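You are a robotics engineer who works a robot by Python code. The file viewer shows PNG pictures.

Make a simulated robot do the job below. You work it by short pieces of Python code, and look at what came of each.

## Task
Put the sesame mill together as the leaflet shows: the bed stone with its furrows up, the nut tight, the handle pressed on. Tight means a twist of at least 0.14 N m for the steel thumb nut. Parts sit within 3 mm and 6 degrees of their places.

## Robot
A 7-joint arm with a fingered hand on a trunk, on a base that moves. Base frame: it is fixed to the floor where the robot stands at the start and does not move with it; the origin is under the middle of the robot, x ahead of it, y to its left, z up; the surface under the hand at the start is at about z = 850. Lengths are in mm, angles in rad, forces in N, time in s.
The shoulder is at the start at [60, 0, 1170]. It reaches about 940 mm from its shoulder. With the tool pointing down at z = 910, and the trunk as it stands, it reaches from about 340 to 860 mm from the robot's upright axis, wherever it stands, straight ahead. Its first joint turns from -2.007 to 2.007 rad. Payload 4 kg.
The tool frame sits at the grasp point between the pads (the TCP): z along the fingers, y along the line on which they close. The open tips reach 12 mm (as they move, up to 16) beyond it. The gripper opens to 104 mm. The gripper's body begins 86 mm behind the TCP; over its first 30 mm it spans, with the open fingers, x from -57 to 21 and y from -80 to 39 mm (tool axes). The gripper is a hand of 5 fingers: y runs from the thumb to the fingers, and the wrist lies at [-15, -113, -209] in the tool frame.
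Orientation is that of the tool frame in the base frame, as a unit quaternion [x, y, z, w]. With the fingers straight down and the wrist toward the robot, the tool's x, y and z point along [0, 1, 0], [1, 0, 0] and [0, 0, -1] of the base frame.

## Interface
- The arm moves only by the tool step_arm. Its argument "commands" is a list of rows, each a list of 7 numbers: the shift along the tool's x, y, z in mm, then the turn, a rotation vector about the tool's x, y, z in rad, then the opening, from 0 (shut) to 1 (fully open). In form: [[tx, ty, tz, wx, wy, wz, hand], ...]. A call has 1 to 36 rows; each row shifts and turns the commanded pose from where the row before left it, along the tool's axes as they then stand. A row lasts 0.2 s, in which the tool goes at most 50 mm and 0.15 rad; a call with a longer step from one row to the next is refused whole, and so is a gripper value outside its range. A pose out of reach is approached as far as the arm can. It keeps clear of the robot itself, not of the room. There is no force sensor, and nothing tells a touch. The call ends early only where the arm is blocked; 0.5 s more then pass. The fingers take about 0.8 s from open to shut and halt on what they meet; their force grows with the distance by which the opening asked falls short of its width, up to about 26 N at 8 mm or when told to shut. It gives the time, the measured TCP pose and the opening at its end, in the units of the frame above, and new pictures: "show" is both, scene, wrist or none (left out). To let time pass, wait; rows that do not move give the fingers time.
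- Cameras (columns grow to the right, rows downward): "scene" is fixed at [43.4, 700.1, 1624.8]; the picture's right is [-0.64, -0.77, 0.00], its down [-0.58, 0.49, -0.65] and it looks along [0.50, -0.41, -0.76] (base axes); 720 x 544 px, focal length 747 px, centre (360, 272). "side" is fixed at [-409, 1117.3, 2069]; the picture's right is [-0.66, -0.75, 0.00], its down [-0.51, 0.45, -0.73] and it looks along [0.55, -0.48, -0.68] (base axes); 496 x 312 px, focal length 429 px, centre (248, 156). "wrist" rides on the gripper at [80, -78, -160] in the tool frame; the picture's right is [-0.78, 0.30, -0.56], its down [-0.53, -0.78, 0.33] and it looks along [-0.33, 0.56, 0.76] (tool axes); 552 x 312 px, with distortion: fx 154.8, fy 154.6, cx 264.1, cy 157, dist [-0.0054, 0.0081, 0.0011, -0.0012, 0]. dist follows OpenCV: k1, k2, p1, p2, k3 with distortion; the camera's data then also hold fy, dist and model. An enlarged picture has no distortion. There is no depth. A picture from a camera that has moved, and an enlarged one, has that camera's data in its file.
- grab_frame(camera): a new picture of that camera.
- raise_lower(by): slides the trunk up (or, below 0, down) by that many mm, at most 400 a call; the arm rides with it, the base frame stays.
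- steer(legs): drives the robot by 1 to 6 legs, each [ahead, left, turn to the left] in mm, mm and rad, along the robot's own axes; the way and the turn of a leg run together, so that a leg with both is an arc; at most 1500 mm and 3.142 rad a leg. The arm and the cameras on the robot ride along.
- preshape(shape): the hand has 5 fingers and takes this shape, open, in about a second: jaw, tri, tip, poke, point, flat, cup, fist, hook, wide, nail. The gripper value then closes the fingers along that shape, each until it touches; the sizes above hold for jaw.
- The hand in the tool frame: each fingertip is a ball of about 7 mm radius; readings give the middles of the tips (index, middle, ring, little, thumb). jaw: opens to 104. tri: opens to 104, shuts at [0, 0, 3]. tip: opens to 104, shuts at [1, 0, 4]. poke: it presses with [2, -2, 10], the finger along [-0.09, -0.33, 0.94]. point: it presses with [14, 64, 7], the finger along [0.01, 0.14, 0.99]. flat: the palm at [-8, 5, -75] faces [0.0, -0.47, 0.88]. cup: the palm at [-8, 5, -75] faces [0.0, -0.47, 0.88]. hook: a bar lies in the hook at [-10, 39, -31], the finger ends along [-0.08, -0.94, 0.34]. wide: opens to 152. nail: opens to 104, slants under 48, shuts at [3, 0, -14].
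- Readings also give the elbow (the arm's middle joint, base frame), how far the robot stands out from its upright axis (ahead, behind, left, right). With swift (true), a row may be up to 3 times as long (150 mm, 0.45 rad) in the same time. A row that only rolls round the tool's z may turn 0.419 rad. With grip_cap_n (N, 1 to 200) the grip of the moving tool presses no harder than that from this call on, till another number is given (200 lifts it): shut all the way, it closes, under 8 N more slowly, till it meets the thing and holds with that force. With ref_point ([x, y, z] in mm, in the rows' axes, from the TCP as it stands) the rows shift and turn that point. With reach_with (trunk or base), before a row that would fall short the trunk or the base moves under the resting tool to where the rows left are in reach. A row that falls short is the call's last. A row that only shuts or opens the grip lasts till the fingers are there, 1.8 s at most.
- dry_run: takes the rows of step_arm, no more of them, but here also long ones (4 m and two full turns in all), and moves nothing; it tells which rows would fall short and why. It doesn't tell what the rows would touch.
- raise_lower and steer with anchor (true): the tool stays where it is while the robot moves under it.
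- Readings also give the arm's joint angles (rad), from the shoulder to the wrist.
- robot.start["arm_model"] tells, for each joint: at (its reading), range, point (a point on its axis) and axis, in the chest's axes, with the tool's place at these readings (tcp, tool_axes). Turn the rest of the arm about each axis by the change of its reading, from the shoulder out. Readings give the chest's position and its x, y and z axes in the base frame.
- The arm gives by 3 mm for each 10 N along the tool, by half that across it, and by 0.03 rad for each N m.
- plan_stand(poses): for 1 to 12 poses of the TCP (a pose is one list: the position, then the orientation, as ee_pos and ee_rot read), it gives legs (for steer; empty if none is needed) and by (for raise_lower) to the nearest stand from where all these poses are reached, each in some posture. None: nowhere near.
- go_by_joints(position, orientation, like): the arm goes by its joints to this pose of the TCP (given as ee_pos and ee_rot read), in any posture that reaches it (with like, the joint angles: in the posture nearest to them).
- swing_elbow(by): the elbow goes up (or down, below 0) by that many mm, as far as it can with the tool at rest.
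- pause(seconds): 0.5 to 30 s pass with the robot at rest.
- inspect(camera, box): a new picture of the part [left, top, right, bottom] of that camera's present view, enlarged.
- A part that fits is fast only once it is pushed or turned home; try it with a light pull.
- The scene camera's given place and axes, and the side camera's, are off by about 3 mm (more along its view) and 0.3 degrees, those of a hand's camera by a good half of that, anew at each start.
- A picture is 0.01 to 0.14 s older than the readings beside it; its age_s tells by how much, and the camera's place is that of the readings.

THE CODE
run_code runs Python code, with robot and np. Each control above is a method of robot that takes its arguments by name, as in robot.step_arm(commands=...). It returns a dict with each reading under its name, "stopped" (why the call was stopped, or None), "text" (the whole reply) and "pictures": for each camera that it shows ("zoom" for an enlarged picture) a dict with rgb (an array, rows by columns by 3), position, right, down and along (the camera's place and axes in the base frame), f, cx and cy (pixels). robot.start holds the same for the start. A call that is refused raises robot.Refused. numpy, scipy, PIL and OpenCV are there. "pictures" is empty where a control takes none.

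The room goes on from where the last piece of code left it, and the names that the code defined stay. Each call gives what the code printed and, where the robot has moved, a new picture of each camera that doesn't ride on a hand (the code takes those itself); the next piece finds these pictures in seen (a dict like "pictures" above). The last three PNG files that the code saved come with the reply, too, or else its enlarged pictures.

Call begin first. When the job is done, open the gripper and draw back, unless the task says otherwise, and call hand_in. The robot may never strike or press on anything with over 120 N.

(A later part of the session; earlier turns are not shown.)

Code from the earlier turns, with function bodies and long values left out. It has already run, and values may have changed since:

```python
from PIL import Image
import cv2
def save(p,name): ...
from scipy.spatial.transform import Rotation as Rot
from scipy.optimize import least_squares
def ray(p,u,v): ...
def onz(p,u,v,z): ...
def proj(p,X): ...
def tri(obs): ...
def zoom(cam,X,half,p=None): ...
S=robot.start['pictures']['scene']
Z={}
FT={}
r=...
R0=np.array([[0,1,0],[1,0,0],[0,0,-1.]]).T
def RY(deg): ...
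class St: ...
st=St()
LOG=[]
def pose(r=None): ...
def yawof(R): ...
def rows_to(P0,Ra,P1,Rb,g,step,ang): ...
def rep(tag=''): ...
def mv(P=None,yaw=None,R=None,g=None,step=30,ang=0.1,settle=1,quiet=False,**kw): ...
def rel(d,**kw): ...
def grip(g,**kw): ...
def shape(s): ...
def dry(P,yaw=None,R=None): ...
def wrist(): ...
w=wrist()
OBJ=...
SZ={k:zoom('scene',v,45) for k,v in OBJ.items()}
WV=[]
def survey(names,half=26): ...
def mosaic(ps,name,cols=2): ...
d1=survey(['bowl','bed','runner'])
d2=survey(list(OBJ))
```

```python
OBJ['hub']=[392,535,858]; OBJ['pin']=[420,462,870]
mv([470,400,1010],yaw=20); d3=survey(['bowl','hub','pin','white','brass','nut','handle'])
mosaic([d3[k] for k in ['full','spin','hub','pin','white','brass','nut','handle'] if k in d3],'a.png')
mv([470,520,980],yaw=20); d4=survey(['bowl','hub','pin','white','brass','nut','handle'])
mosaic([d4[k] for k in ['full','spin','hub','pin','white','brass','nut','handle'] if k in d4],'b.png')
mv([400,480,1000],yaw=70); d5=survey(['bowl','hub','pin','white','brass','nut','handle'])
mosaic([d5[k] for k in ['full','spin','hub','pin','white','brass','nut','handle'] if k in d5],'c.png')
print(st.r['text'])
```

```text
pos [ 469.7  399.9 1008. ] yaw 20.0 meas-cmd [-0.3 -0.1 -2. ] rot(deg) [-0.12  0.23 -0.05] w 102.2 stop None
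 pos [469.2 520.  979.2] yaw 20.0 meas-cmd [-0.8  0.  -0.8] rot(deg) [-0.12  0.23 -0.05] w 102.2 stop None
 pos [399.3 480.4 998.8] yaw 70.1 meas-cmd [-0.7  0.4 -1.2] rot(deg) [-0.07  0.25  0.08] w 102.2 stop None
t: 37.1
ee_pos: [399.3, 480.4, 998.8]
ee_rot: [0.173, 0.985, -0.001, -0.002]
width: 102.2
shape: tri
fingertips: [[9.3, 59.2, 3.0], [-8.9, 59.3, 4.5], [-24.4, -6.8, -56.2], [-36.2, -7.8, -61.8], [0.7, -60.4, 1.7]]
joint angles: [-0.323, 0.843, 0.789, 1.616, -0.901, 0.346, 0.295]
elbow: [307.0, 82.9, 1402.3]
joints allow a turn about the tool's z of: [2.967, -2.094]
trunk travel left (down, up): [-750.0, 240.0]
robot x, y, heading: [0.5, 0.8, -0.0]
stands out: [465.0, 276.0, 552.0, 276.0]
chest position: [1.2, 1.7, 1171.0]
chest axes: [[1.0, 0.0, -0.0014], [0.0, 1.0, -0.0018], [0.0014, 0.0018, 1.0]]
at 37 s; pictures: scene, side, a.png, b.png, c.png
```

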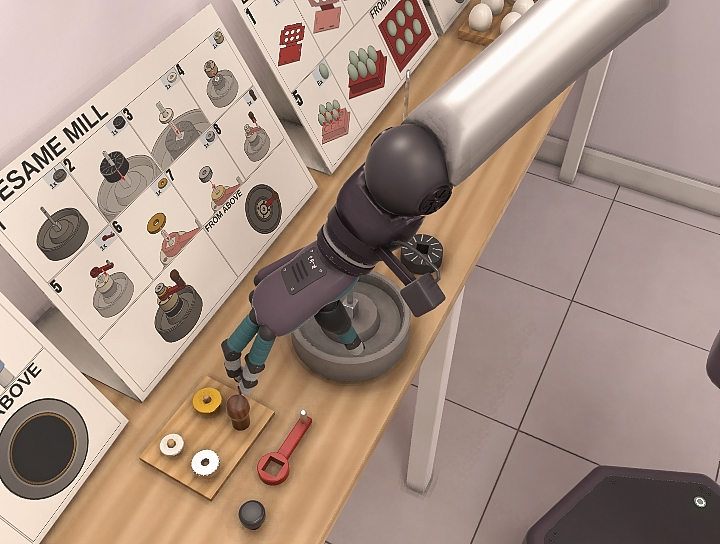

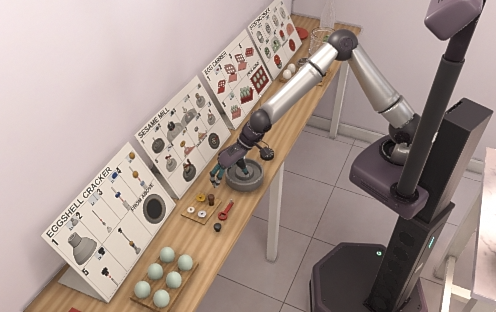

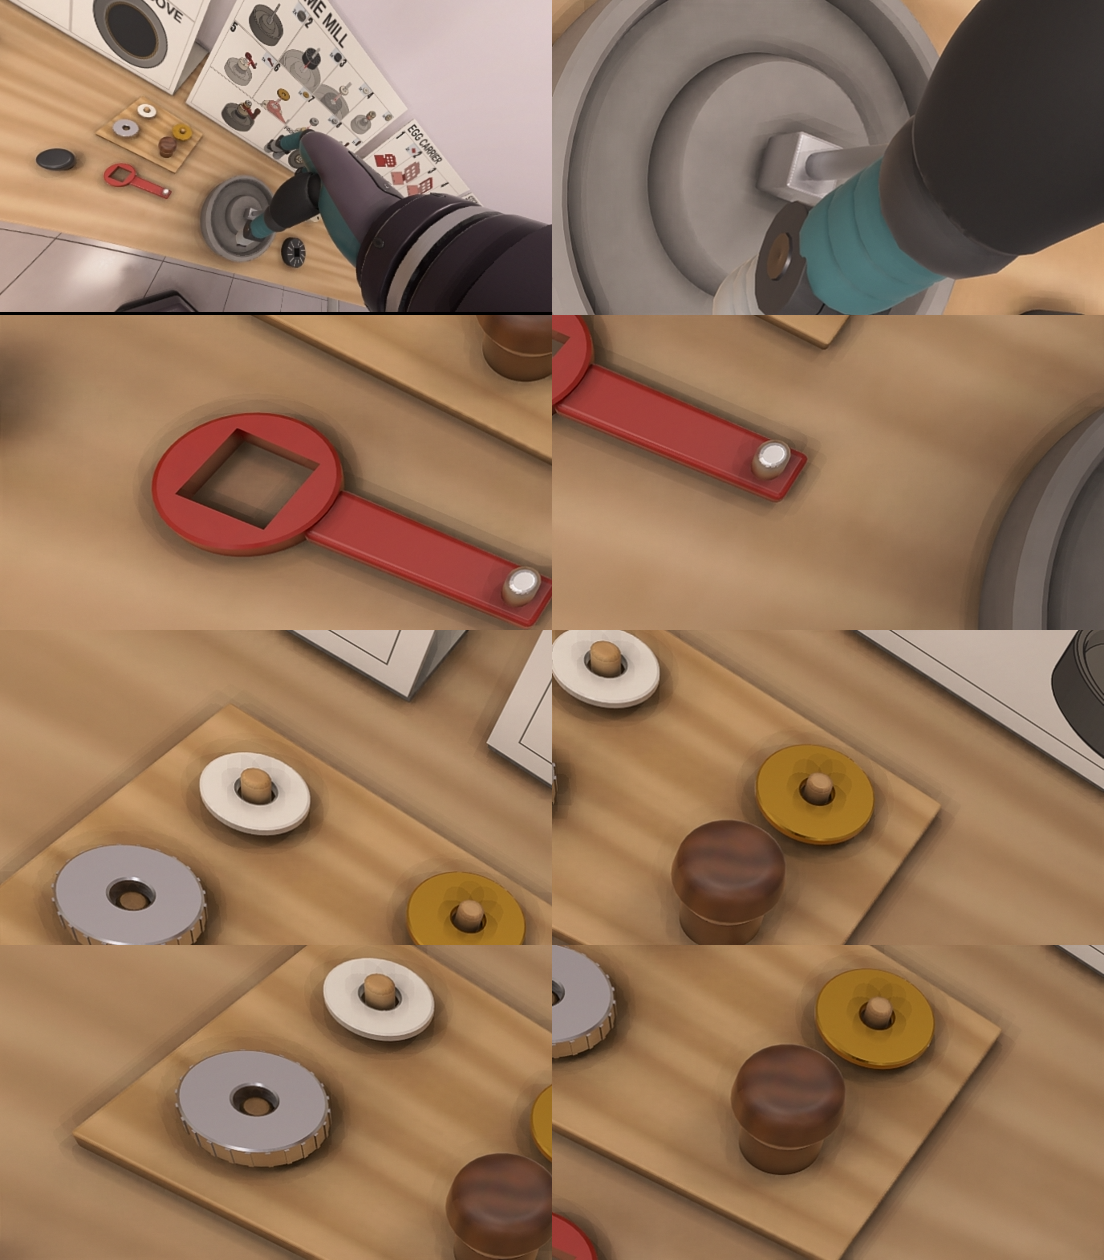

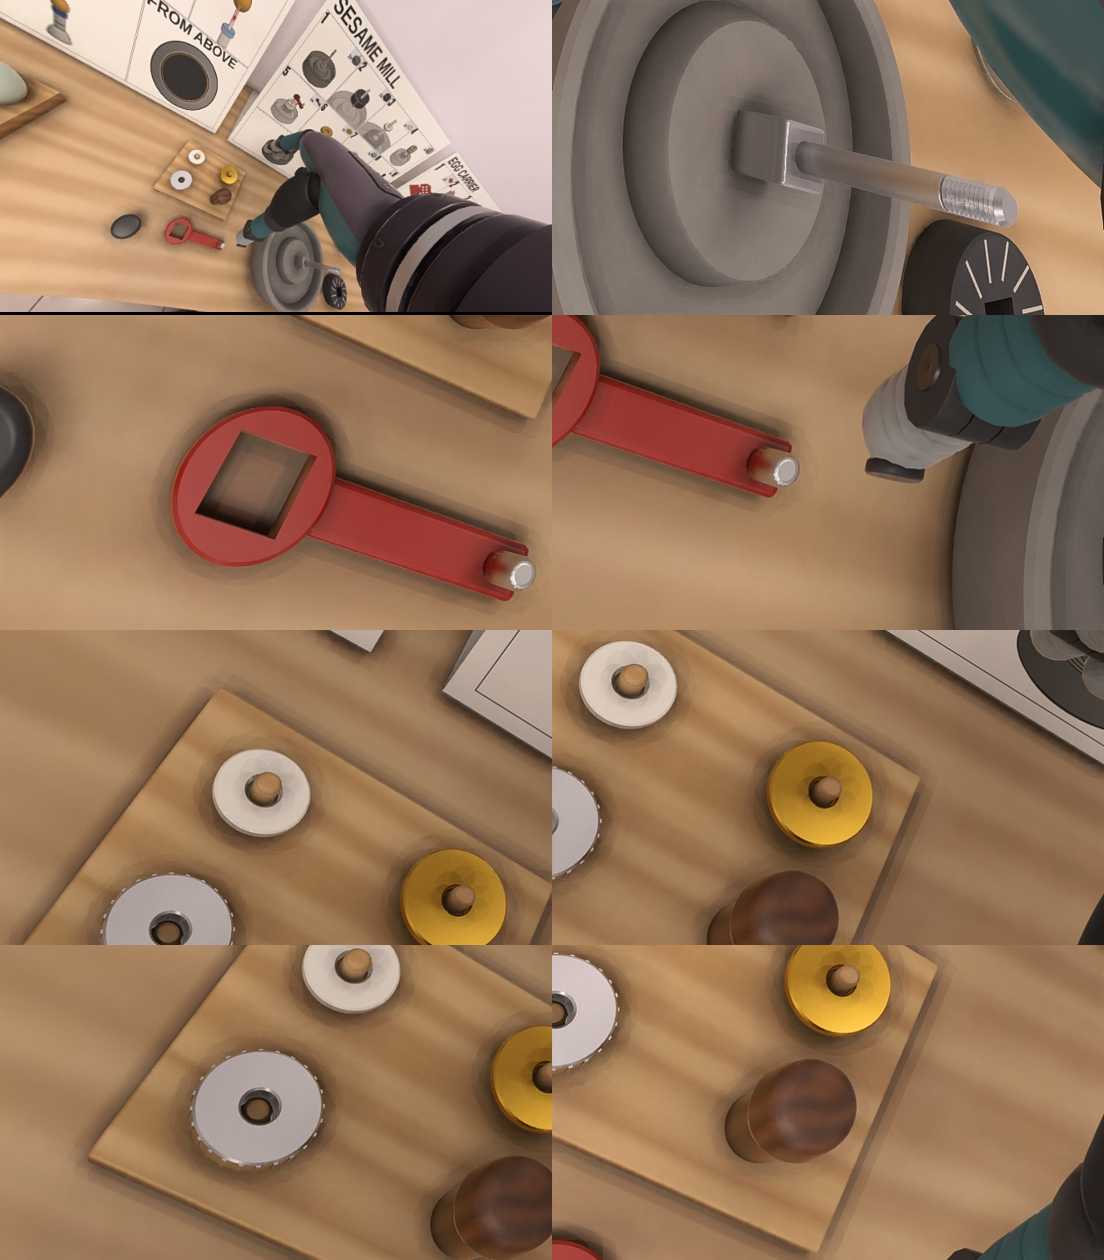

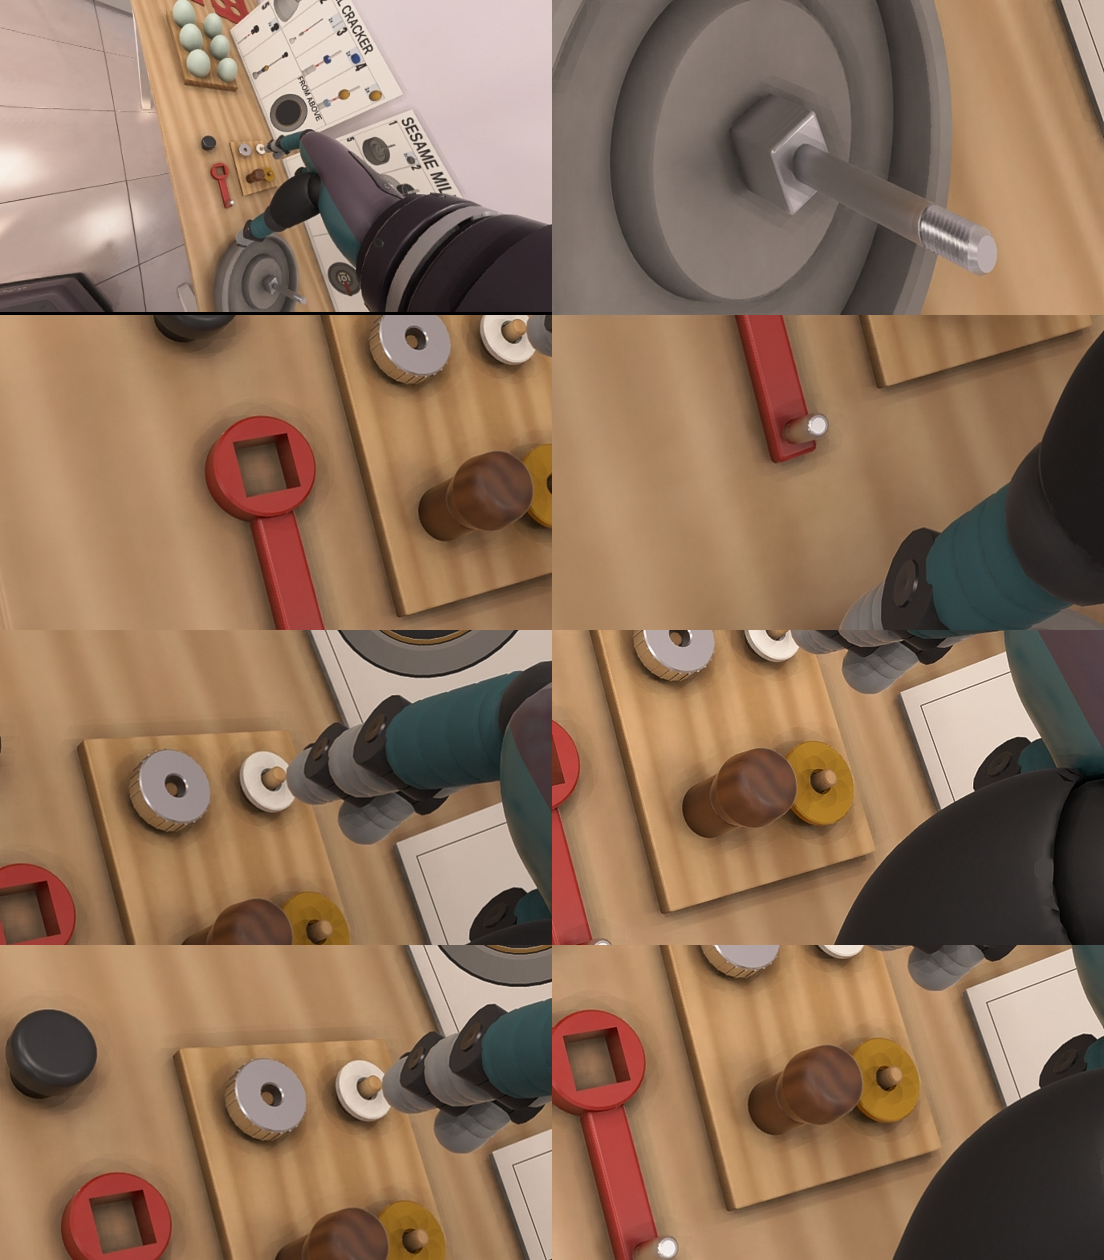

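```python
W_,H_=552,315
print(d1['spin']['rgb'].shape)
obs=[]
def add(view,p,name,z,pts,off=(0,0)):
    for (u,v) in pts: obs.append(dict(view=view,p=p,name=name,z=z,u=u-off[0],v=v-off[1]))
# scene
add('S',Z['bed'],'bedc',870,[(330,214),(404,226),(393,281),(318,267)])
add('S',SZ['bowl'],'sptop',965,[(356,17)])
add('S',SZ['bowl'],'boss',905,[(307,238),(378,263),(408,209)])
add('S',SZ['runner'],'rh',878,[(1048,193),(1172,228),(1123,315),(998,279)],(720,0))
add('S',SZ['runner'],'rb',888,[(1086,222)],(720,0))
add('S',SZ['runner'],'rc',888,[(1064,189),(1136,206),(1108,257),(1037,237)],(720,0))
add('S',SZ['crank'],'pin',878,[(449,641)],(0,544))
add('S',SZ['crank'],'cc',860,[(250,904),(339,950),(282,1036),(193,989)],(0,544))
add('S',SZ['handle'],'tray',858,[(880,639),(1293,857)],(720,544))
# d1
add(1,d1['spin'],'sptop',965,[(195,383)],(0,315))
add(1,d1['spin'],'boss',905,[(372,463),(352,545),(228,541)],(0,315))
add(1,d1['bed'],'bedc',870,[(809,459),(864,447),(875,505),(820,521)],(552,315))
add(1,d1['runner'],'rh',878,[(248,746),(326,759),(334,842),(254,833)],(0,630))
add(1,d1['runner'],'rb',888,[(306,784)],(0,630))
# d2
add(2,d2['spin'],'sptop',965,[(350,450)],(0,315))
add(2,d2['spin'],'boss',905,[(256,456),(284,525),(239,505)],(0,315))
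add(2,d2['crank'],'pin',878,[(929,843)],(552,630))
add(2,d2['crank'],'cc',860,[(624,681),(719,723),(647,783)],(552,630))
add(2,d2['bed'],'bedc',870,[(859,509),(821,511)],(552,315))
# d3
add(3,d3['hub'],'cc',860,[(237,428),(320,464),(264,529),(175,494)],(0,315))
add(3,d3['hub'],'pin',878,[(524,580)],(0,315))
add(3,d3['brass'],'tray',858,[(940,805)],(552,630))
add(3,d3['white'],'tray',858,[(231,705)],(0,630))
add(3,d3['nut'],'tray',858,[(75,1135)],(0,945))
# d4
add(4,d4['spin'],'sptop',965,[(1006,207)],(552,0))
add(4,d4['hub'],'cc',860,[(241,431),(317,456),(276,539),(195,512)],(0,315))
add(4,d4['hub'],'pin',878,[(523,574)],(0,315))
add(4,d4['brass'],'tray',858,[(921,778)],(552,630))
add(4,d4['white'],'tray',858,[(221,687)],(0,630))
add(4,d4['nut'],'tray',858,[(89,1157)],(0,945))
add(4,d4['handle'],'tray',858,[(813,1252)],(552,945))
# d5
add(5,d5['spin'],'sptop',965,[(986,254)],(552,0))
add(5,d5['spin'],'boss',905,[(813,112),(769,142),(791,213)],(552,0))
add(5,d5['hub'],'cc',860,[(233,442),(287,433),(300,486),(246,496)],(0,315))
add(5,d5['pin'],'pin',878,[(817,425)],(552,315))
add(5,d5['brass'],'tray',858,[(875,852),(669,910)],(552,630))
add(5,d5['white'],'tray',858,[(83,739)],(0,630))
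for nm in ['sptop','pin','rb']:
    print(nm,tri([(o['p'],o['u'],o['v']) for o in obs if o['name']==nm]))
    print(nm,'wrist only',tri([(o['p'],o['u'],o['v']) for o in obs if o['name']==nm and o['view']!='S']) if nm!='rb' else '')
for o in obs:
    if o['name'] not in ['sptop','pin','rb']: print(o['view'],o['name'],onz(o['p'],o['u'],o['v'],o['z']))
```

```text
(315, 552, 3)
sptop (array([479.65, 350.54, 976.87]), [2.028612126443323, 0.3746058177197276, 1.4217623934983348, 0.3435965415205313, 0.9012540614216725])
sptop wrist only (array([479.22, 350.25, 976.78]), [0.18589646616924888, 0.9872311980376056, 0.5369692323668184, 0.8575706195077186])
pin (array([412.66, 474.45, 877.79]), [2.3032902809590103, 1.0663627206979742, 0.4937698459683779, 0.37634787498930544, 0.7712791072466778])
pin wrist only (array([412.32, 474.24, 876.78]), [0.5753457315000057, 0.3824707044307892, 0.2677263577939919, 0.024327958457983228])
rb (array([639.45, 197.56, 875.74]), [1.1563549091918892, 1.1563549091918508])
rb wrist only 
S bedc [529.41 194.79 870.  ]
S bedc [515.86 184.31 870.  ]
S bedc [505.13 197.78 870.  ]
S bedc [519.1  207.94 870.  ]
S boss [490.81 357.61 905.  ]
S boss [476.71 350.61 905.  ]
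S boss [483.52 337.14 905.  ]
S rh [652.52 199.58 878.  ]
S rh [624.45 184.59 878.  ]
S rh [609.64 212.33 878.  ]
S rh [637.5  227.22 878.  ]
S rc [643.   202.51 888.  ]
S rc [627.73 193.17 888.  ]
S rc [618.83 209.26 888.  ]
S rc [634.54 217.73 888.  ]
S cc [403.27 531.02 860.  ]
S cc [385.39 523.8  860.  ]
S cc [378.38 541.56 860.  ]
S cc [396.13 548.7  860.  ]
S tray [539.24 529.26 858.  ]
S tray [446.27 494.55 858.  ]
1 boss [491.08 348.19 905.  ]
1 boss [477.06 341.18 905.  ]
1 boss [469.95 355.81 905.  ]
1 bedc [517.18 204.79 870.  ]
1 bedc [527.3  190.68 870.  ]
1 bedc [513.91 180.44 870.  ]
1 bedc [503.46 194.26 870.  ]
1 rh [635.97 223.26 878.  ]
1 rh [650.72 195.   878.  ]
1 rh [622.6  180.08 878.  ]
1 rh [607.97 208.31 878.  ]
2 boss [485.06 359.29 905.  ]
2 boss [477.69 338.51 905.  ]
2 boss [472.09 351.93 905.  ]
2 cc [391.99 547.9  860.  ]
2 cc [399.28 529.86 860.  ]
2 cc [381.56 522.92 860.  ]
2 bedc [513.26 181.08 870.  ]
2 bedc [502.33 194.04 870.  ]
3 cc [392.67 547.96 860.  ]
3 cc [399.92 530.15 860.  ]
3 cc [382.25 523.   860.  ]
3 cc [374.84 540.72 860.  ]
3 tray [536.63 527.72 858.  ]
3 tray [493.49 641.88 858.  ]
3 tray [401.26 606.55 858.  ]
4 cc [392.47 548.06 860.  ]
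4 cc [400.14 530.57 860.  ]
4 cc [382.53 523.07 860.  ]
4 cc [375.3  541.18 860.  ]
4 tray [537.18 528.48 858.  ]
4 tray [493.31 643.51 858.  ]
4 tray [401.02 607.99 858.  ]
4 tray [443.83 494.72 858.  ]
5 boss [489.88 357.31 905.  ]
5 boss [475.   352.62 905.  ]
5 boss [482.17 336.57 905.  ]
5 cc [375.42 540.94 860.  ]
5 cc [393.2  548.13 860.  ]
5 cc [400.05 530.31 860.  ]
5 cc [382.27 523.52 860.  ]
5 tray [536.34 526.59 858.  ]
5 tray [443.71 492.56 858.  ]
5 tray [400.55 607.42 858.  ]
at 37 s; pictures: none, as the robot has not moved
```

```python
# cluster
cl=[]
for o in obs:
    z=dict(sptop=977,boss=910,pin=877).get(o['name'],o['z'])
    X=onz(o['p'],o['u'],o['v'],z)
    best=None
    for i,c in enumerate(cl):
        if c['name']==o['name'] and np.linalg.norm(c['X']-X)<8.5: best=i
    if best is None: cl.append(dict(name=o['name'],X=X,n=0)); best=len(cl)-1
    o['id']=best; cl[best]['n']+=1
print([(c['name'],c['n']) for c in cl])
def adj(p,dt,dw):
    q=dict(p); Rm=Rot.from_rotvec(dw).as_matrix()
    q['position']=np.array(p['position'])+dt
    for k in ['right','down','along']: q[k]=Rm@np.array(p[k])
    return q
VW={1:d1,2:d2,3:d3,4:d4,5:d5}
good=[i for i,c in enumerate(cl) if c['n']>=2]
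def unpack(x):
    s=x[:6]; he=x[6:12]; vs={v:x[12+6*k:18+6*k] for k,v in enumerate(VW)}
    Xs=x[12+6*len(VW):].reshape(-1,3); return s,he,vs,Xs
def camfix(o,s,he,vs):
    if o['view']=='S': return adj(o['p'],s[:3],s[3:]/1000)
    P,R=VW[o['view']]['pose']; e=vs[o['view']]
    q=adj(o['p'],R@he[:3],R@he[3:]/1000)
    return adj(q,e[:3]+np.cross(e[3:]/1000,q['position']-P),e[3:]/1000)
def res(x):
    s,he,vs,Xs=unpack(x); out=[]
    for o in obs:
        if o['id'] in good:
            sg=2.0 if o['name'] in('tray','boss') else 1.0
            out+=list((proj(camfix(o,s,he,vs),Xs[good.index(o['id'])])[0]-[o['u'],o['v']])/sg)
    out+=list(s[:3]/3)+list(s[3:]/5)+list(he[:3]/1.7)+list(he[3:]/3)
    for v in vs: out+=list(vs[v][:3]/0.5)+list(vs[v][3:]/1.5)
    return np.array(out)
x0=np.concatenate([np.zeros(12+6*len(VW))]+[cl[i]['X'] for i in good])
sol=least_squares(res,x0,loss='soft_l1')
sC,heC,vsC,Xs=unpack(sol.x)
print('scene',sC,'he',heC); print(vsC); print('rms',np.sqrt(np.mean(sol.fun**2)),np.abs(sol.fun).max())
for i,X in zip(good,Xs): print(cl[i]['name'],cl[i]['n'],X)
```

```text
[('bedc', 2), ('bedc', 3), ('bedc', 3), ('bedc', 2), ('sptop', 5), ('boss', 3), ('boss', 4), ('boss', 4), ('rh', 2), ('rh', 2), ('rh', 2), ('rh', 2), ('rb', 2), ('rc', 1), ('rc', 1), ('rc', 1), ('rc', 1), ('pin', 5), ('cc', 5), ('cc', 5), ('cc', 4), ('cc', 5), ('tray', 4), ('tray', 3), ('boss', 1), ('tray', 2), ('tray', 3)]
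scene [-1.76  4.11  1.08 -5.16  2.01 -2.23] he [-0.51 -0.01  0.34 -0.22  1.33  0.63]
{1: array([-0.06,  0.18, -0.19,  0.12, -0.32,  0.98]), 2: array([ 0.68, -0.04,  0.12,  0.71,  0.16,  0.41]), 3: array([-0.09,  0.03, -0.06,  0.06,  0.02, -0.62]), 4: array([-0.14, -0.26,  0.66, -0.6 ,  0.04, -1.04]), 5: array([-0.08,  0.  , -0.38, -0.07,  0.04,  0.09])}
rms 0.6171416331418913 4.630987679943246
bedc 2 [527.98 190.4  867.83]
bedc 3 [514.37 180.06 867.98]
bedc 3 [503.63 193.63 867.97]
bedc 2 [517.27 204.45 868.64]
sptop 5 [479.22 349.93 976.71]
boss 3 [483.14 359.83 912.87]
boss 4 [469.36 353.37 912.8 ]
boss 4 [476.22 339.41 912.27]
rh 2 [653.94 193.53 873.24]
rh 2 [625.35 178.57 873.56]
rh 2 [609.51 207.54 874.83]
rh 2 [637.48 222.66 874.98]
rb 2 [630.99 201.   885.12]
pin 5 [412.39 473.98 876.99]
cc 5 [400.08 530.06 859.86]
cc 5 [382.29 522.89 860.07]
cc 4 [375.15 540.72 860.09]
cc 5 [392.74 547.8  860.31]
tray 4 [537.79 527.56 855.71]
tray 3 [444.61 492.87 855.24]
tray 2 [495.19 644.01 854.22]
tray 3 [401.59 608.09 854.93]
at 37 s; pictures: none, as the robot has not moved
```

```python
from scipy.ndimage import map_coordinates, gaussian_filter
def fS(p): return adj(p,sC[:3],sC[3:]/1000)
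def fW(p,ps=None,view=None):
    if view is not None: return camfix(dict(view=view,p=p),sC,heC,vsC)
    P,R=ps or pose()
    return adj(p,R@heC[:3],R@heC[3:]/1000)
def circ(c,r,a0=0,a1=360,n=48,R=np.eye(3)):
    a=np.radians(np.linspace(a0,a1,n,endpoint=False))
    X=np.stack([np.cos(a),np.sin(a),0*a],1)*r; T=np.stack([-np.sin(a),np.cos(a),0*a],1)
    return X@R.T+np.array(c),T@R.T
def near(p,c,r,span=75,n=24,R=np.eye(3),far=False):
    d=R.T@(np.array(p['position'])-np.array(c)); a=np.degrees(np.arctan2(d[1],d[0]))+(180 if far else 0)
    return circ(c,r,a-span,a+span,n,R)
def sq(c,s,deg,n=8,R=np.eye(3),sides=(0,1,2,3)):
    X=[];T=[]
    for k in sides:
        a=np.radians(deg+90*k); e=np.array([np.cos(a),np.sin(a),0]); t=np.array([-e[1],e[0],0])
        for u in np.linspace(-0.4,0.4,n): X.append(e*s/2+t*u*s); T.append(t)
    return np.array(X)@R.T+np.array(c),np.array(T)@R.T
def cat(*L): return np.concatenate([l[0] for l in L]),np.concatenate([l[1] for l in L])
def edges(p,X,T,rng):
    if '_g' not in p: p['_g']=gaussian_filter(p['rgb'].astype(float),(0.8,0.8,0))
    im=p['_g']; U=proj(p,X); t=proj(p,X+0.1*T)-U; t/=np.linalg.norm(t,axis=1)[:,None]; N=np.stack([-t[:,1],t[:,0]],1)
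    s=np.arange(-rng-1,rng+1.01,0.25)
    prof=0
    for off in (-1.5,0,1.5):
        Q=U[:,None]+N[:,None]*s[None,:,None]+t[:,None]*off
        prof=prof+np.stack([map_coordinates(im[...,k],[Q[...,1]-.0,Q[...,0]-.0],order=1,mode='nearest') for k in range(3)],-1)/3
    G=np.linalg.norm(prof[:,8:]-prof[:,:-8],axis=-1); ss=s[4:-4]
    k=np.argmax(G*np.exp(-0.5*(ss/(rng*1.0))**2),1)
    gm=G[np.arange(len(U)),k]
    ok=(gm>7)&(U[:,0]>3)&(U[:,1]>3)&(U[:,0]<im.shape[1]-3)&(U[:,1]<im.shape[0]-3)
    return U+N*ss[k][:,None],N,ok
def fit(model,x0,pics,rngs=(10,6,3,2),prior=None,out=None,cols=2):
    x=np.array(x0,float); x00=x.copy()
    for rng in rngs:
        E=[edges(p,*model(x,p),rng) for p in pics]
        def f(x):
            o=[(((proj(p,model(x,p)[0])-e[0])*e[1]).sum(1))[e[2]] for p,e in zip(pics,E)]
            if prior is not None: o.append((x-x00)/np.array(prior,float))
            return np.concatenate(o)
        s=least_squares(f,x,loss='cauchy',f_scale=max(0.7,rng/5)); x=s.x
    print('  fit',x,'med res %.2f n %d'%(np.median(np.abs(s.fun)),len(s.fun)))
    ims=[draw(p,model(x,p)[0]) for p in pics]
    if out: mosaic(ims,out,cols)
    fit.ims=ims
    return x
def draw(p,X,col=(0,255,0),im=None):
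    im=np.ascontiguousarray(p['rgb'].copy()) if im is None else im
    for u,v in proj(p,X):
        if abs(u)<5000 and abs(v)<5000: cv2.circle(im,(int(round(u*16)),int(round(v*16))),16,col,-1,cv2.LINE_AA,4)
    return im
IM=[]
print('bed')
xb=fit(lambda x,p:cat(circ([x[0],x[1],x[2]],x[3]),near(p,[x[0],x[1],x[4]],x[3]+0.6),sq(x[:3],x[5],x[6])),[515.8,192.2,868,27,848,17.3,38],[fS(Z['bed']),fW(d1['bed'],view=1)]); IM+=fit.ims
print('runner')
xr=fit(lambda x,p:cat(circ(x[:3],x[3]),near(p,[x[0],x[1],x[4]],x[3]),sq([x[0],x[1],x[7]],x[5],x[6]),circ([x[0],x[1],x[7]],x[8],n=16)),[631.3,200.8,874.3,28,846,18,29,884.5,4.6],[fS(SZ['runner']),fW(d1['runner'],view=1)]); IM+=fit.ims
mosaic(IM,'a.png')
print('bowl')
xo=fit(lambda x,p:cat(circ(x[:3],x[3]),near(p,[x[0],x[1],x[4]],x[5]),circ([x[0],x[1],x[6]],x[7])),[479.4,349.7,893,35,872,40,894,70],[fS(SZ['bowlw']),fW(d1['bowl'],view=1),fW(d2['bowl'],view=2),fW(d4['spin'],view=4)],out='b.png')
```

```text
bed
  fit [515.73 192.37 867.41  29.05 848.12  17.2   37.32] med res 0.51 n 208
runner
  fit [631.24 200.76 873.77  29.04 848.66  18.18  27.93 884.45   4.47] med res 0.23 n 240
bowl
  fit [479.21 349.99 893.02  33.14 878.12  38.14 894.05  68.04] med res 0.24 n 412
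at 37 s; pictures: a.png, b.png
```

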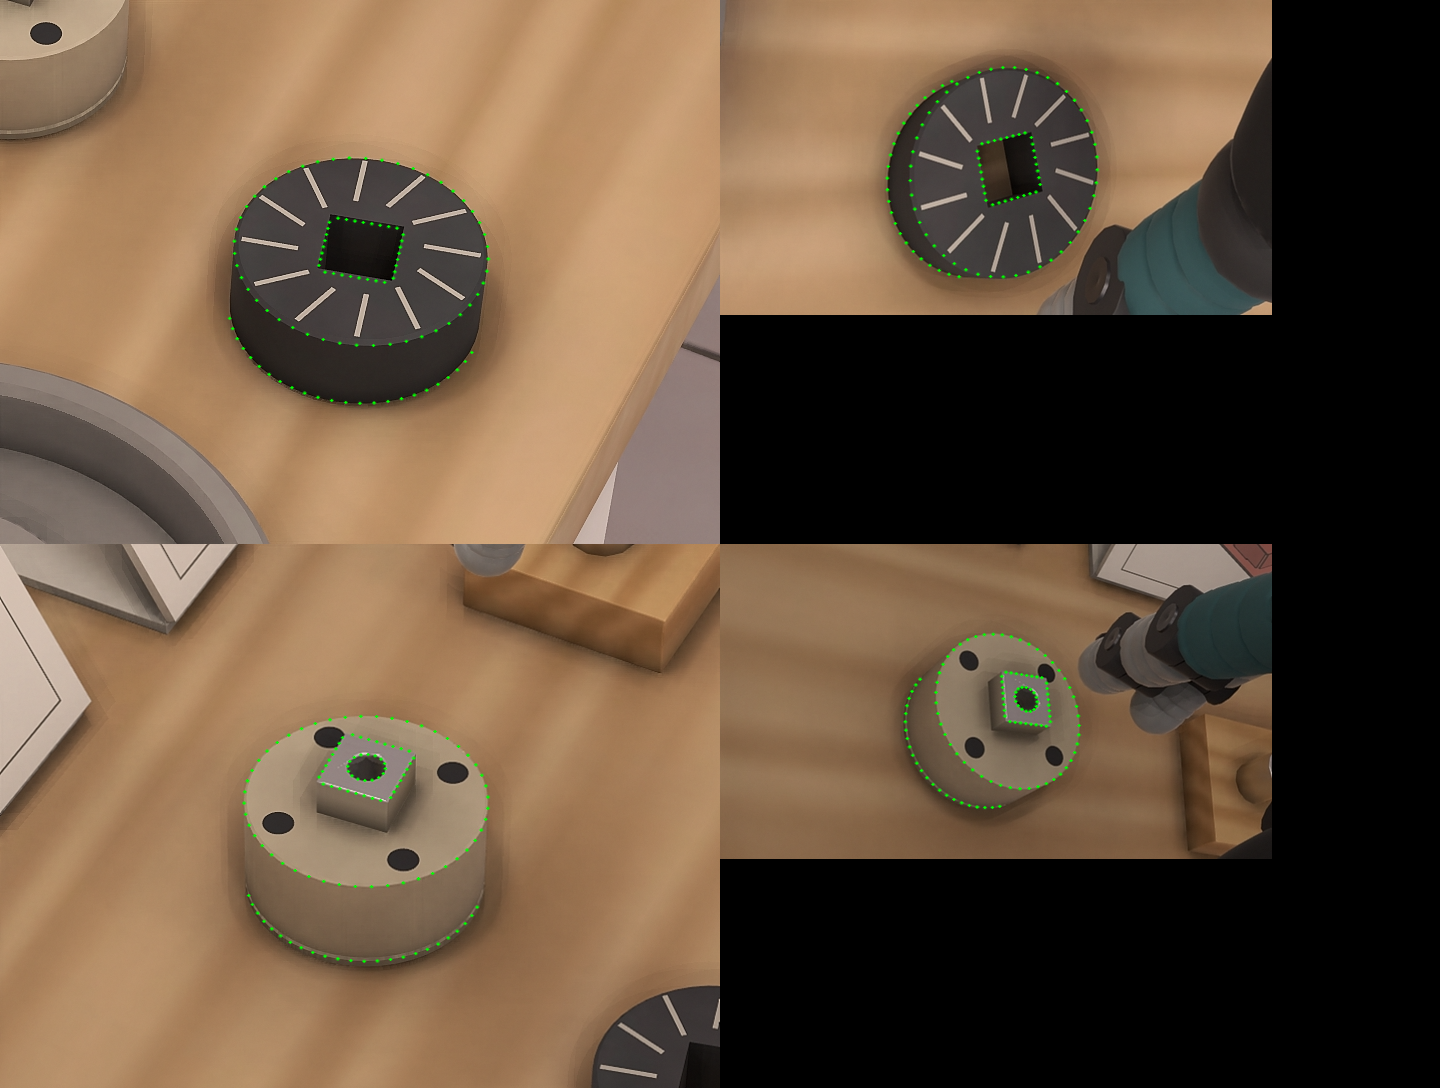

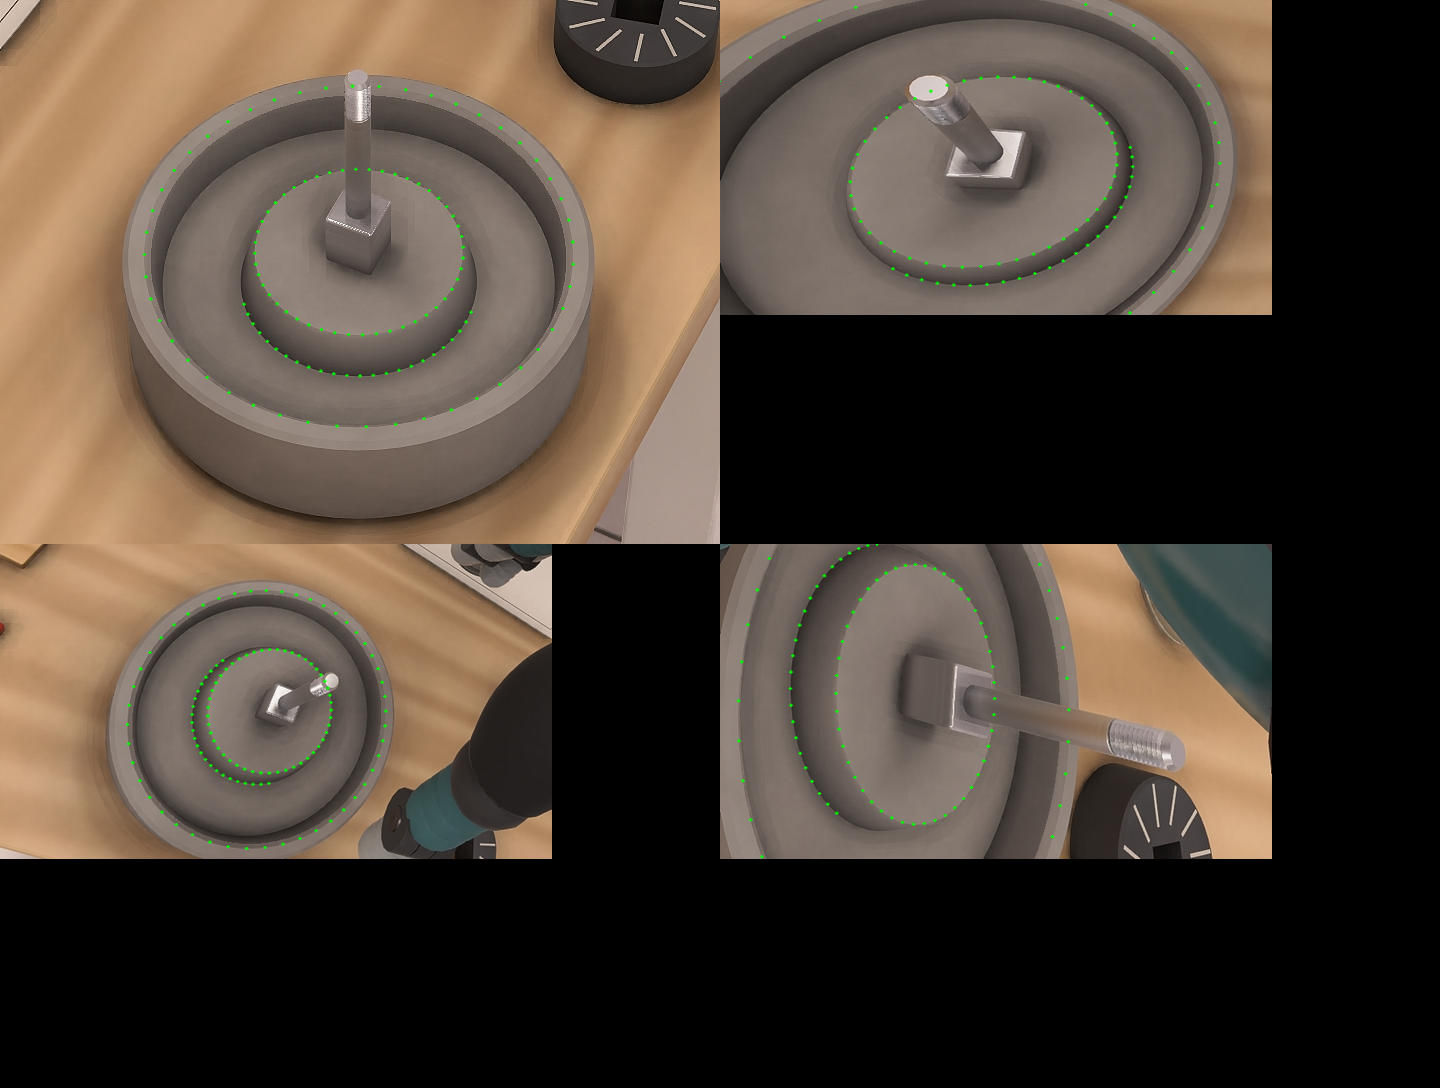

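```python
IM=[]
print('boss')
pb=[fS(SZ['bowl']),fW(d1['spin'],view=1),fW(d2['spin'],view=2),fW(d4['spin'],view=4),fW(d5['spin'],view=5)]
def nearsides(p,c,deg):
    d=np.array(p['position'])-c
    return [k for k in range(4) if np.dot(d[:2],[np.cos(np.radians(deg+90*k)),np.sin(np.radians(deg+90*k))])>25]
xs=fit(lambda x,p:cat(sq([x[0],x[1],x[2]],x[3],x[4]),sq([x[0],x[1],893],x[3],x[4],sides=nearsides(p,np.array([479.2,350,893]),25))),[479.4,349.8,912.7,16,25.5],pb,rngs=(4,3,2),out='a.png',cols=3)
print('white')
pw=[fS(SZ['white']),fW(d3['white'],view=3),fW(d4['white'],view=4),fW(d5['white'],view=5)]
c,_=tri([(pw[1],255,793-630),(pw[2],261,791-630),(pw[3],270,781-630)]);print(c,_)
xw=fit(lambda x,p:cat(circ(x[:3],x[3]),near(p,[x[0],x[1],x[4]],x[3],span=50,n=10)),[*c,14,c[2]-3],pw,rngs=(8,4,2));IM+=fit.ims
print('brass')
pw=[fS(SZ['brass']),fW(d3['brass'],view=3),fW(d4['brass'],view=4),fW(d5['brass'],view=5)]
c,_=tri([(pw[1],815-552,791-630),(pw[2],821-552,792-630),(pw[3],820-552,782-630)]);print(c,_)
xbr=fit(lambda x,p:cat(circ(x[:3],x[3]),near(p,[x[0],x[1],x[4]],x[3],span=50,n=10)),[*c,17,c[2]-3],pw,rngs=(8,4,2));IM+=fit.ims
mosaic([i[max(0,i.shape[0]//2-157):i.shape[0]//2+158,i.shape[1]//2-170:i.shape[1]//2+170] for i in IM],'b.png',4)
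IM=[]
print('nut')
pw=[fS(SZ['nut']),fW(d3['nut'],view=3),fW(d4['nut'],view=4),fW(d5['nut'],view=5)]
c,_=tri([(pw[1],254,1099-945),(pw[2],260,1106-945),(pw[3],271,1094-945)]);print(c,_)
xn=fit(lambda x,p:cat(circ(x[:3],x[3]),near(p,[x[0],x[1],x[4]],x[3]+1,span=50,n=10),circ(x[:3],x[5],n=12)),[*c,17,c[2]-12,5],pw,rngs=(8,4,2));IM+=fit.ims
print('crank')
pw=[fS(SZ['crank']),fW(d3['hub'],view=3),fW(d4['hub'],view=4),fW(d5['hub'],view=5)]
xc=fit(lambda x,p:cat(circ(x[:3],x[3]),near(p,[x[0],x[1],x[4]],x[3]+1,span=40,n=10),sq(x[:3],x[5],x[6])),[387.6,535.4,860,18,848,19.2,22],pw,rngs=(8,4,2));IM+=fit.ims
mosaic([i[max(0,i.shape[0]//2-157):i.shape[0]//2+158,i.shape[1]//2-170:i.shape[1]//2+170] if k!=4 else i[229:544,100:440] for k,i in enumerate(IM)],'c.png',4)
```

```text
boss
  fit [479.43 349.75 913.16  15.49  26.16] med res 0.65 n 204
white
[478.57 609.31 865.65] [0.27795774315941746, 0.278715945286302, 0.5125965463507659]
  fit [478.04 608.71 867.6   13.04 865.03] med res 0.39 n 225
brass
[501.35 548.16 866.82] [0.37740917115818395, 0.17088267041552857, 0.4936711189102594]
  fit [501.08 547.75 868.05  16.43 863.7 ] med res 0.31 n 220
nut
[434.21 592.45 870.24] [0.3185472476375974, 0.1294235398285419, 0.26132586333566454]
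  fit [434.06 592.12 870.27  14.91 854.14   4.59] med res 0.48 n 274
crank
  fit [387.48 535.42 859.65  17.49 851.92  19.15  22.04] med res 0.27 n 357
at 37 s; pictures: b.png, c.png
```

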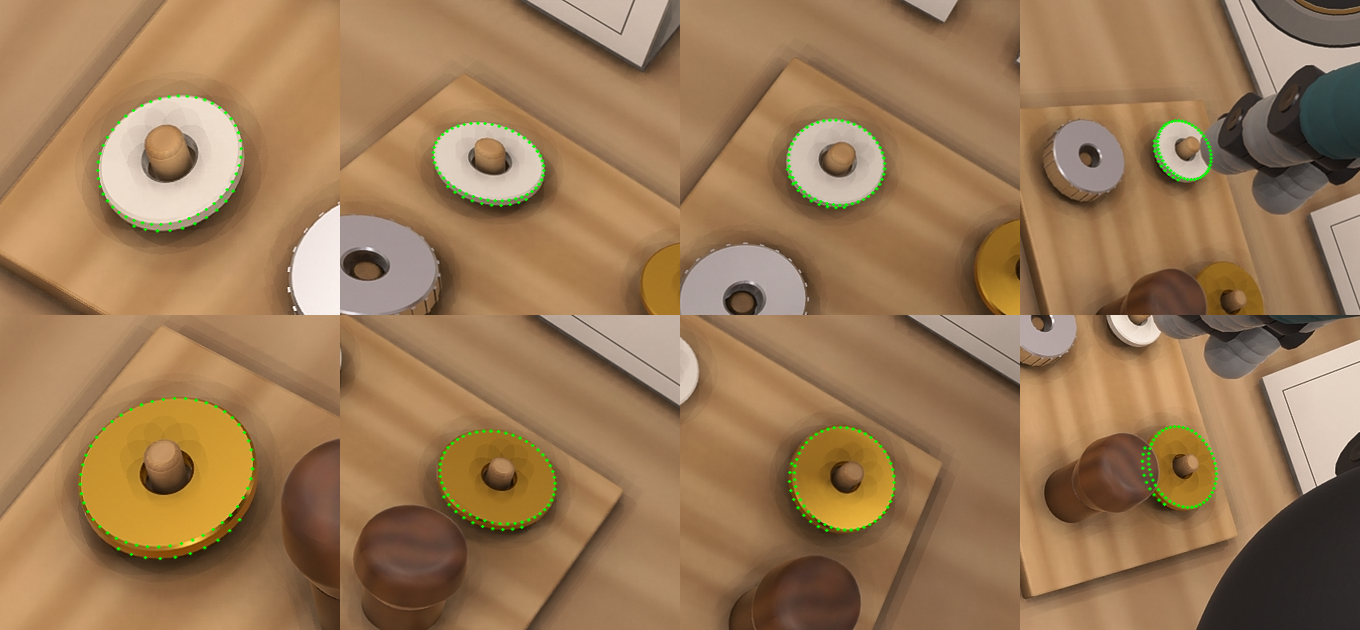

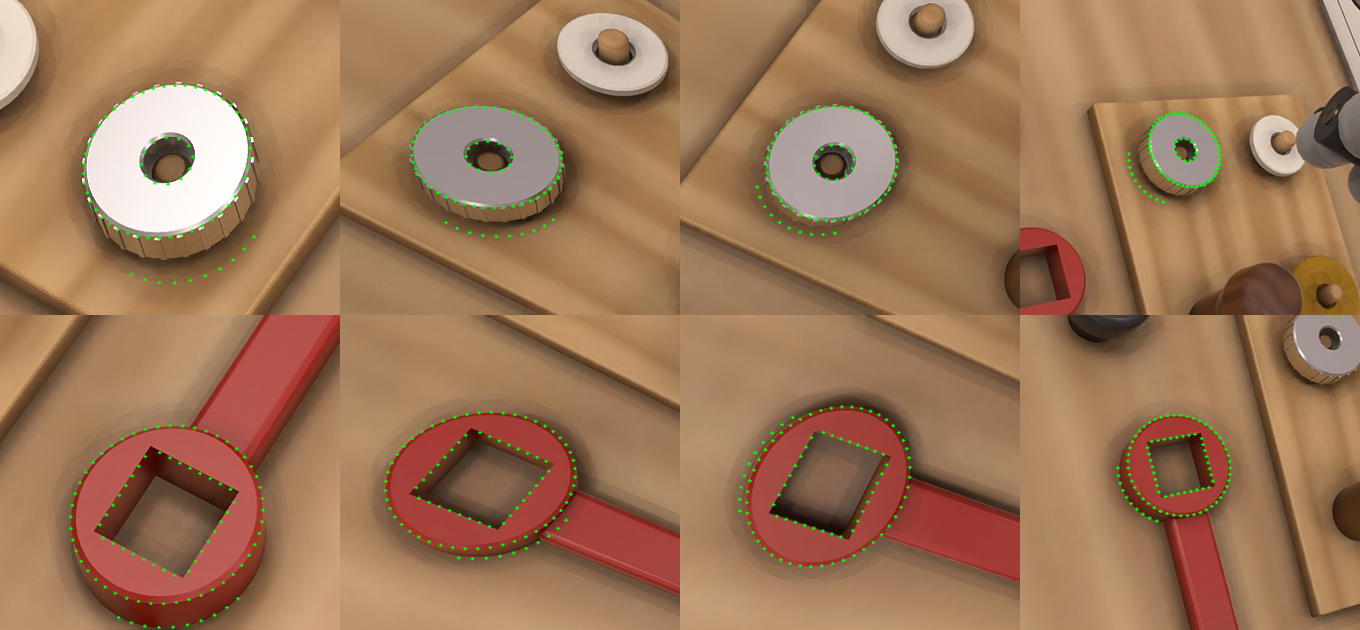

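```python
SP=np.array([479.25,349.95,976.7]); BOSS=26.1
mv([400,480,1060],yaw=70)
mv([515.7,192.3,1060],yaw=30,g=0.8)
mv([515.7,192.3,905],yaw=30)
def look(X,name='a.png',hw=30,hs=45,show=True):
    w=wrist(); pw=fW(zoom('wrist',X,hw,w)); ps=fS(zoom('scene',X,hs))
    if show: mosaic([ps,pw],name)
    return ps,pw
ps,pw=look([515.7,192.3,875],hw=40)
def mbed(x,p): return cat(circ([x[0],x[1],x[2]],29.05),sq([x[0],x[1],x[2]+0.7],17.2,x[3]))
x=fit(mbed,[515.7,192.3,867.4,37.3],[pw],prior=[5,5,0.3,5],out='b.png')
print(st.r['text'])
```

```text
pos [ 400.2  480.2 1057.9] yaw 70.1 meas-cmd [ 0.2  0.2 -2.1] rot(deg) [-0.09  0.13  0.08] w 102.2 stop None
 pos [ 514.9  192.5 1058.3] yaw 30.1 meas-cmd [-0.8  0.2 -1.7] rot(deg) [-0.11 -0.2   0.1 ] w 85.2 stop None
 pos [514.3 191.5 904.3] yaw 30.2 meas-cmd [-1.4 -0.8 -0.7] rot(deg) [-0.16 -0.04  0.16] w 85.2 stop None
  fit [515.63 191.87 870.37  37.51] med res 0.03 n 83
t: 42.3
ee_pos: [514.3, 191.5, 904.3]
ee_rot: [0.499, 0.867, -0.001, 0.001]
width: 85.2
shape: tri
fingertips: [[8.7, 48.1, 3.8], [-8.7, 49.6, 3.5], [-24.9, -7.0, -55.0], [-36.2, -7.8, -61.8], [0.0, -48.5, 3.7]]
joint angles: [-0.417, 0.731, -0.112, 1.974, -0.709, -0.269, 0.581]
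elbow: [275.9, 94.6, 1429.7]
joints allow a turn about the tool's z of: [3.665, -0.175]
trunk travel left (down, up): [-750.0, 240.0]
robot x, y, heading: [0.5, 0.8, -0.0]
stands out: [587.0, 276.0, 276.0, 276.0]
chest position: [2.3, 1.4, 1169.9]
chest axes: [[1.0, 0.0, -0.0016], [0.0, 1.0, -0.0014], [0.0016, 0.0014, 1.0]]
at 42 s; pictures: scene, side, a.png, b.png
```

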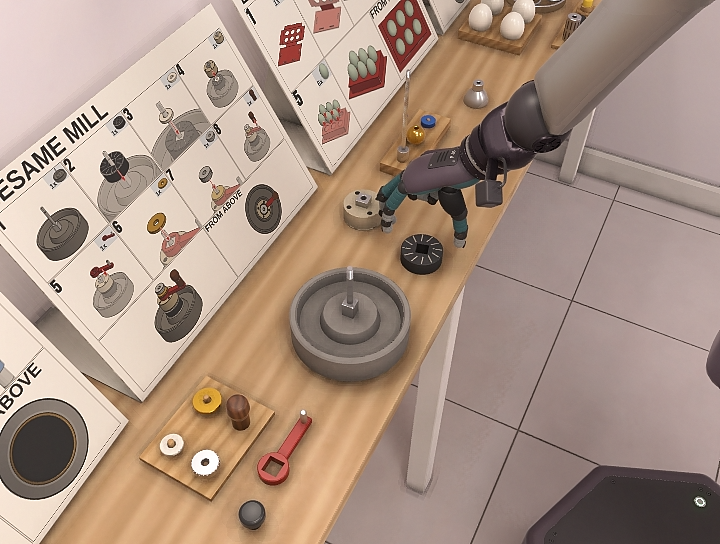

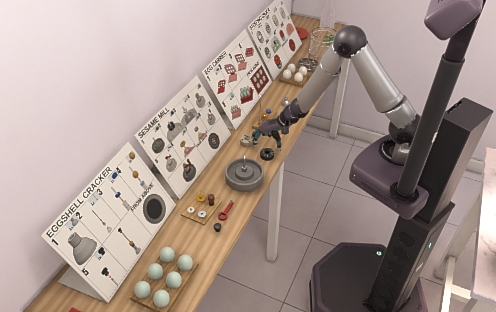

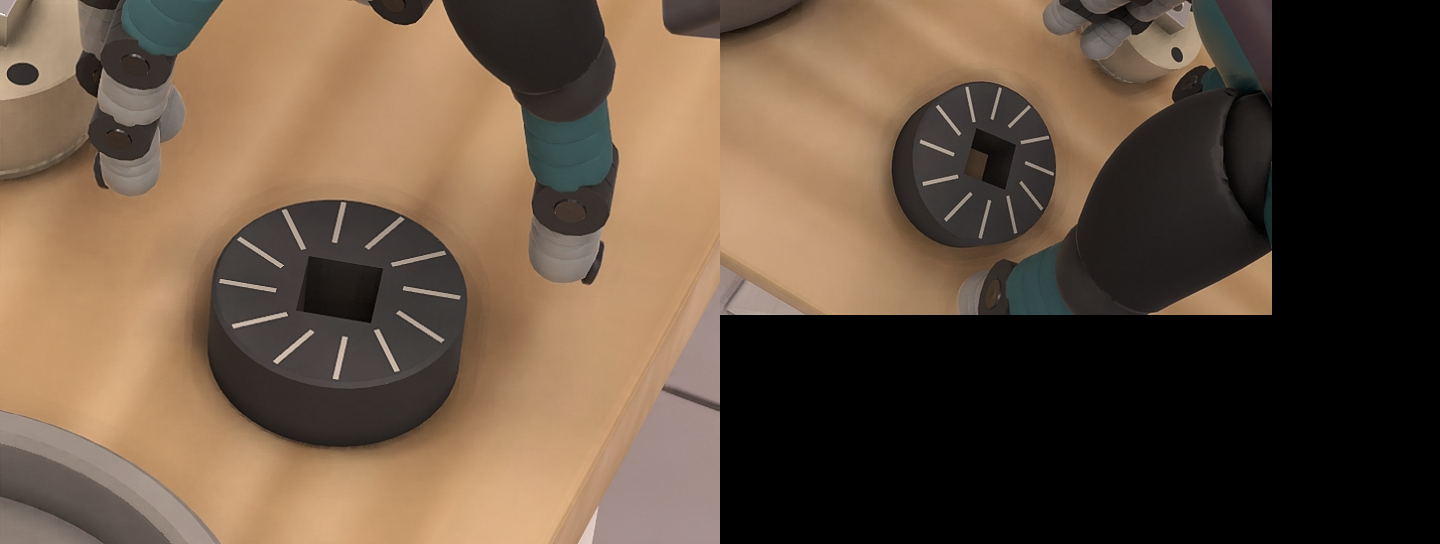

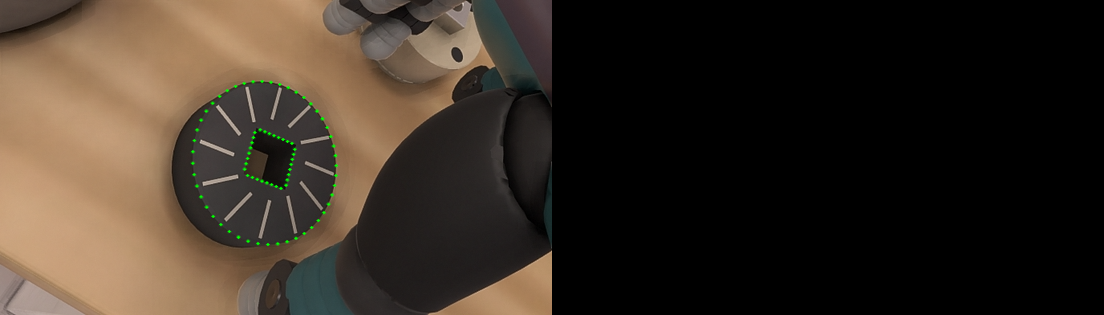

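```python
d6={'pose':pose(),'bed':zoom('wrist',[515.7,192.3,868],26),'runner':zoom('wrist',[631,201,875],26),'spin':zoom('wrist',[479,350,925],45)}
mv([515.7,192.3,1160],yaw=30)
print(st.r['joint angles'])
st.r=robot.raise_lower(by=-180); st.P=st.P+[0,0,-180]; rep(); print(st.r['text'])
mv([515.7,192.3,905],yaw=30); print(st.r['joint angles'],st.r['chest position'])
d7={'pose':pose(),'bed':zoom('wrist',[515.7,192.3,868],26),'runner':zoom('wrist',[631,201,875],26),'spin':zoom('wrist',[479,350,925],45)}
x=fit(mbed,[515.7,192.3,869,37.3],[fW(d7['bed'])],prior=[5,5,3,5])
mosaic([d6['bed'],d6['spin'],d7['bed'],d7['spin']],'a.png')
```

```text
pos [ 515.4  191.7 1157.8] yaw 30.2 meas-cmd [-0.3 -0.6 -2.2] rot(deg) [-0.16 -0.04  0.16] w 85.2 stop None
[0.637, 0.374, 1.175, 1.817, -0.517, 0.56, 0.223]
 pos [513.9 192.4 979.2] yaw 30.2 meas-cmd [-1.8  0.1 -0.8] rot(deg) [-0.16 -0.04  0.16] w 85.2 stop None
t: 47.6
ee_pos: [513.9, 192.4, 979.2]
ee_rot: [0.499, 0.867, -0.001, 0.001]
width: 85.2
shape: tri
fingertips: [[8.7, 48.1, 3.8], [-8.7, 49.6, 3.5], [-24.9, -7.0, -55.0], [-36.2, -7.8, -61.8], [0.0, -48.5, 3.7]]
joint angles: [0.637, 0.375, 1.175, 1.815, -0.517, 0.56, 0.223]
elbow: [163.6, -77.4, 1315.8]
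trunk travel left (down, up): [-570.0, 420.0]
robot x, y, heading: [0.5, 0.8, -0.0]
stands out: [587.0, 276.0, 276.0, 276.0]
chest position: [1.2, -0.2, 990.5]
chest axes: [[1.0, 0.0, -0.0012], [0.0, 1.0, -0.0007], [0.0012, 0.0007, 1.0]]
 pos [515.2 191.8 904.4] yaw 30.2 meas-cmd [-0.5 -0.5 -0.6] rot(deg) [-0.16 -0.04  0.16] w 85.2 stop None
[0.428, 0.44, 0.916, 1.918, -0.688, 0.356, 0.377] [1.3, -0.1, 990.5]
  fit [514.96 192.85 869.64  37.43] med res 0.24 n 81
at 49 s; pictures: scene, side, a.png
```

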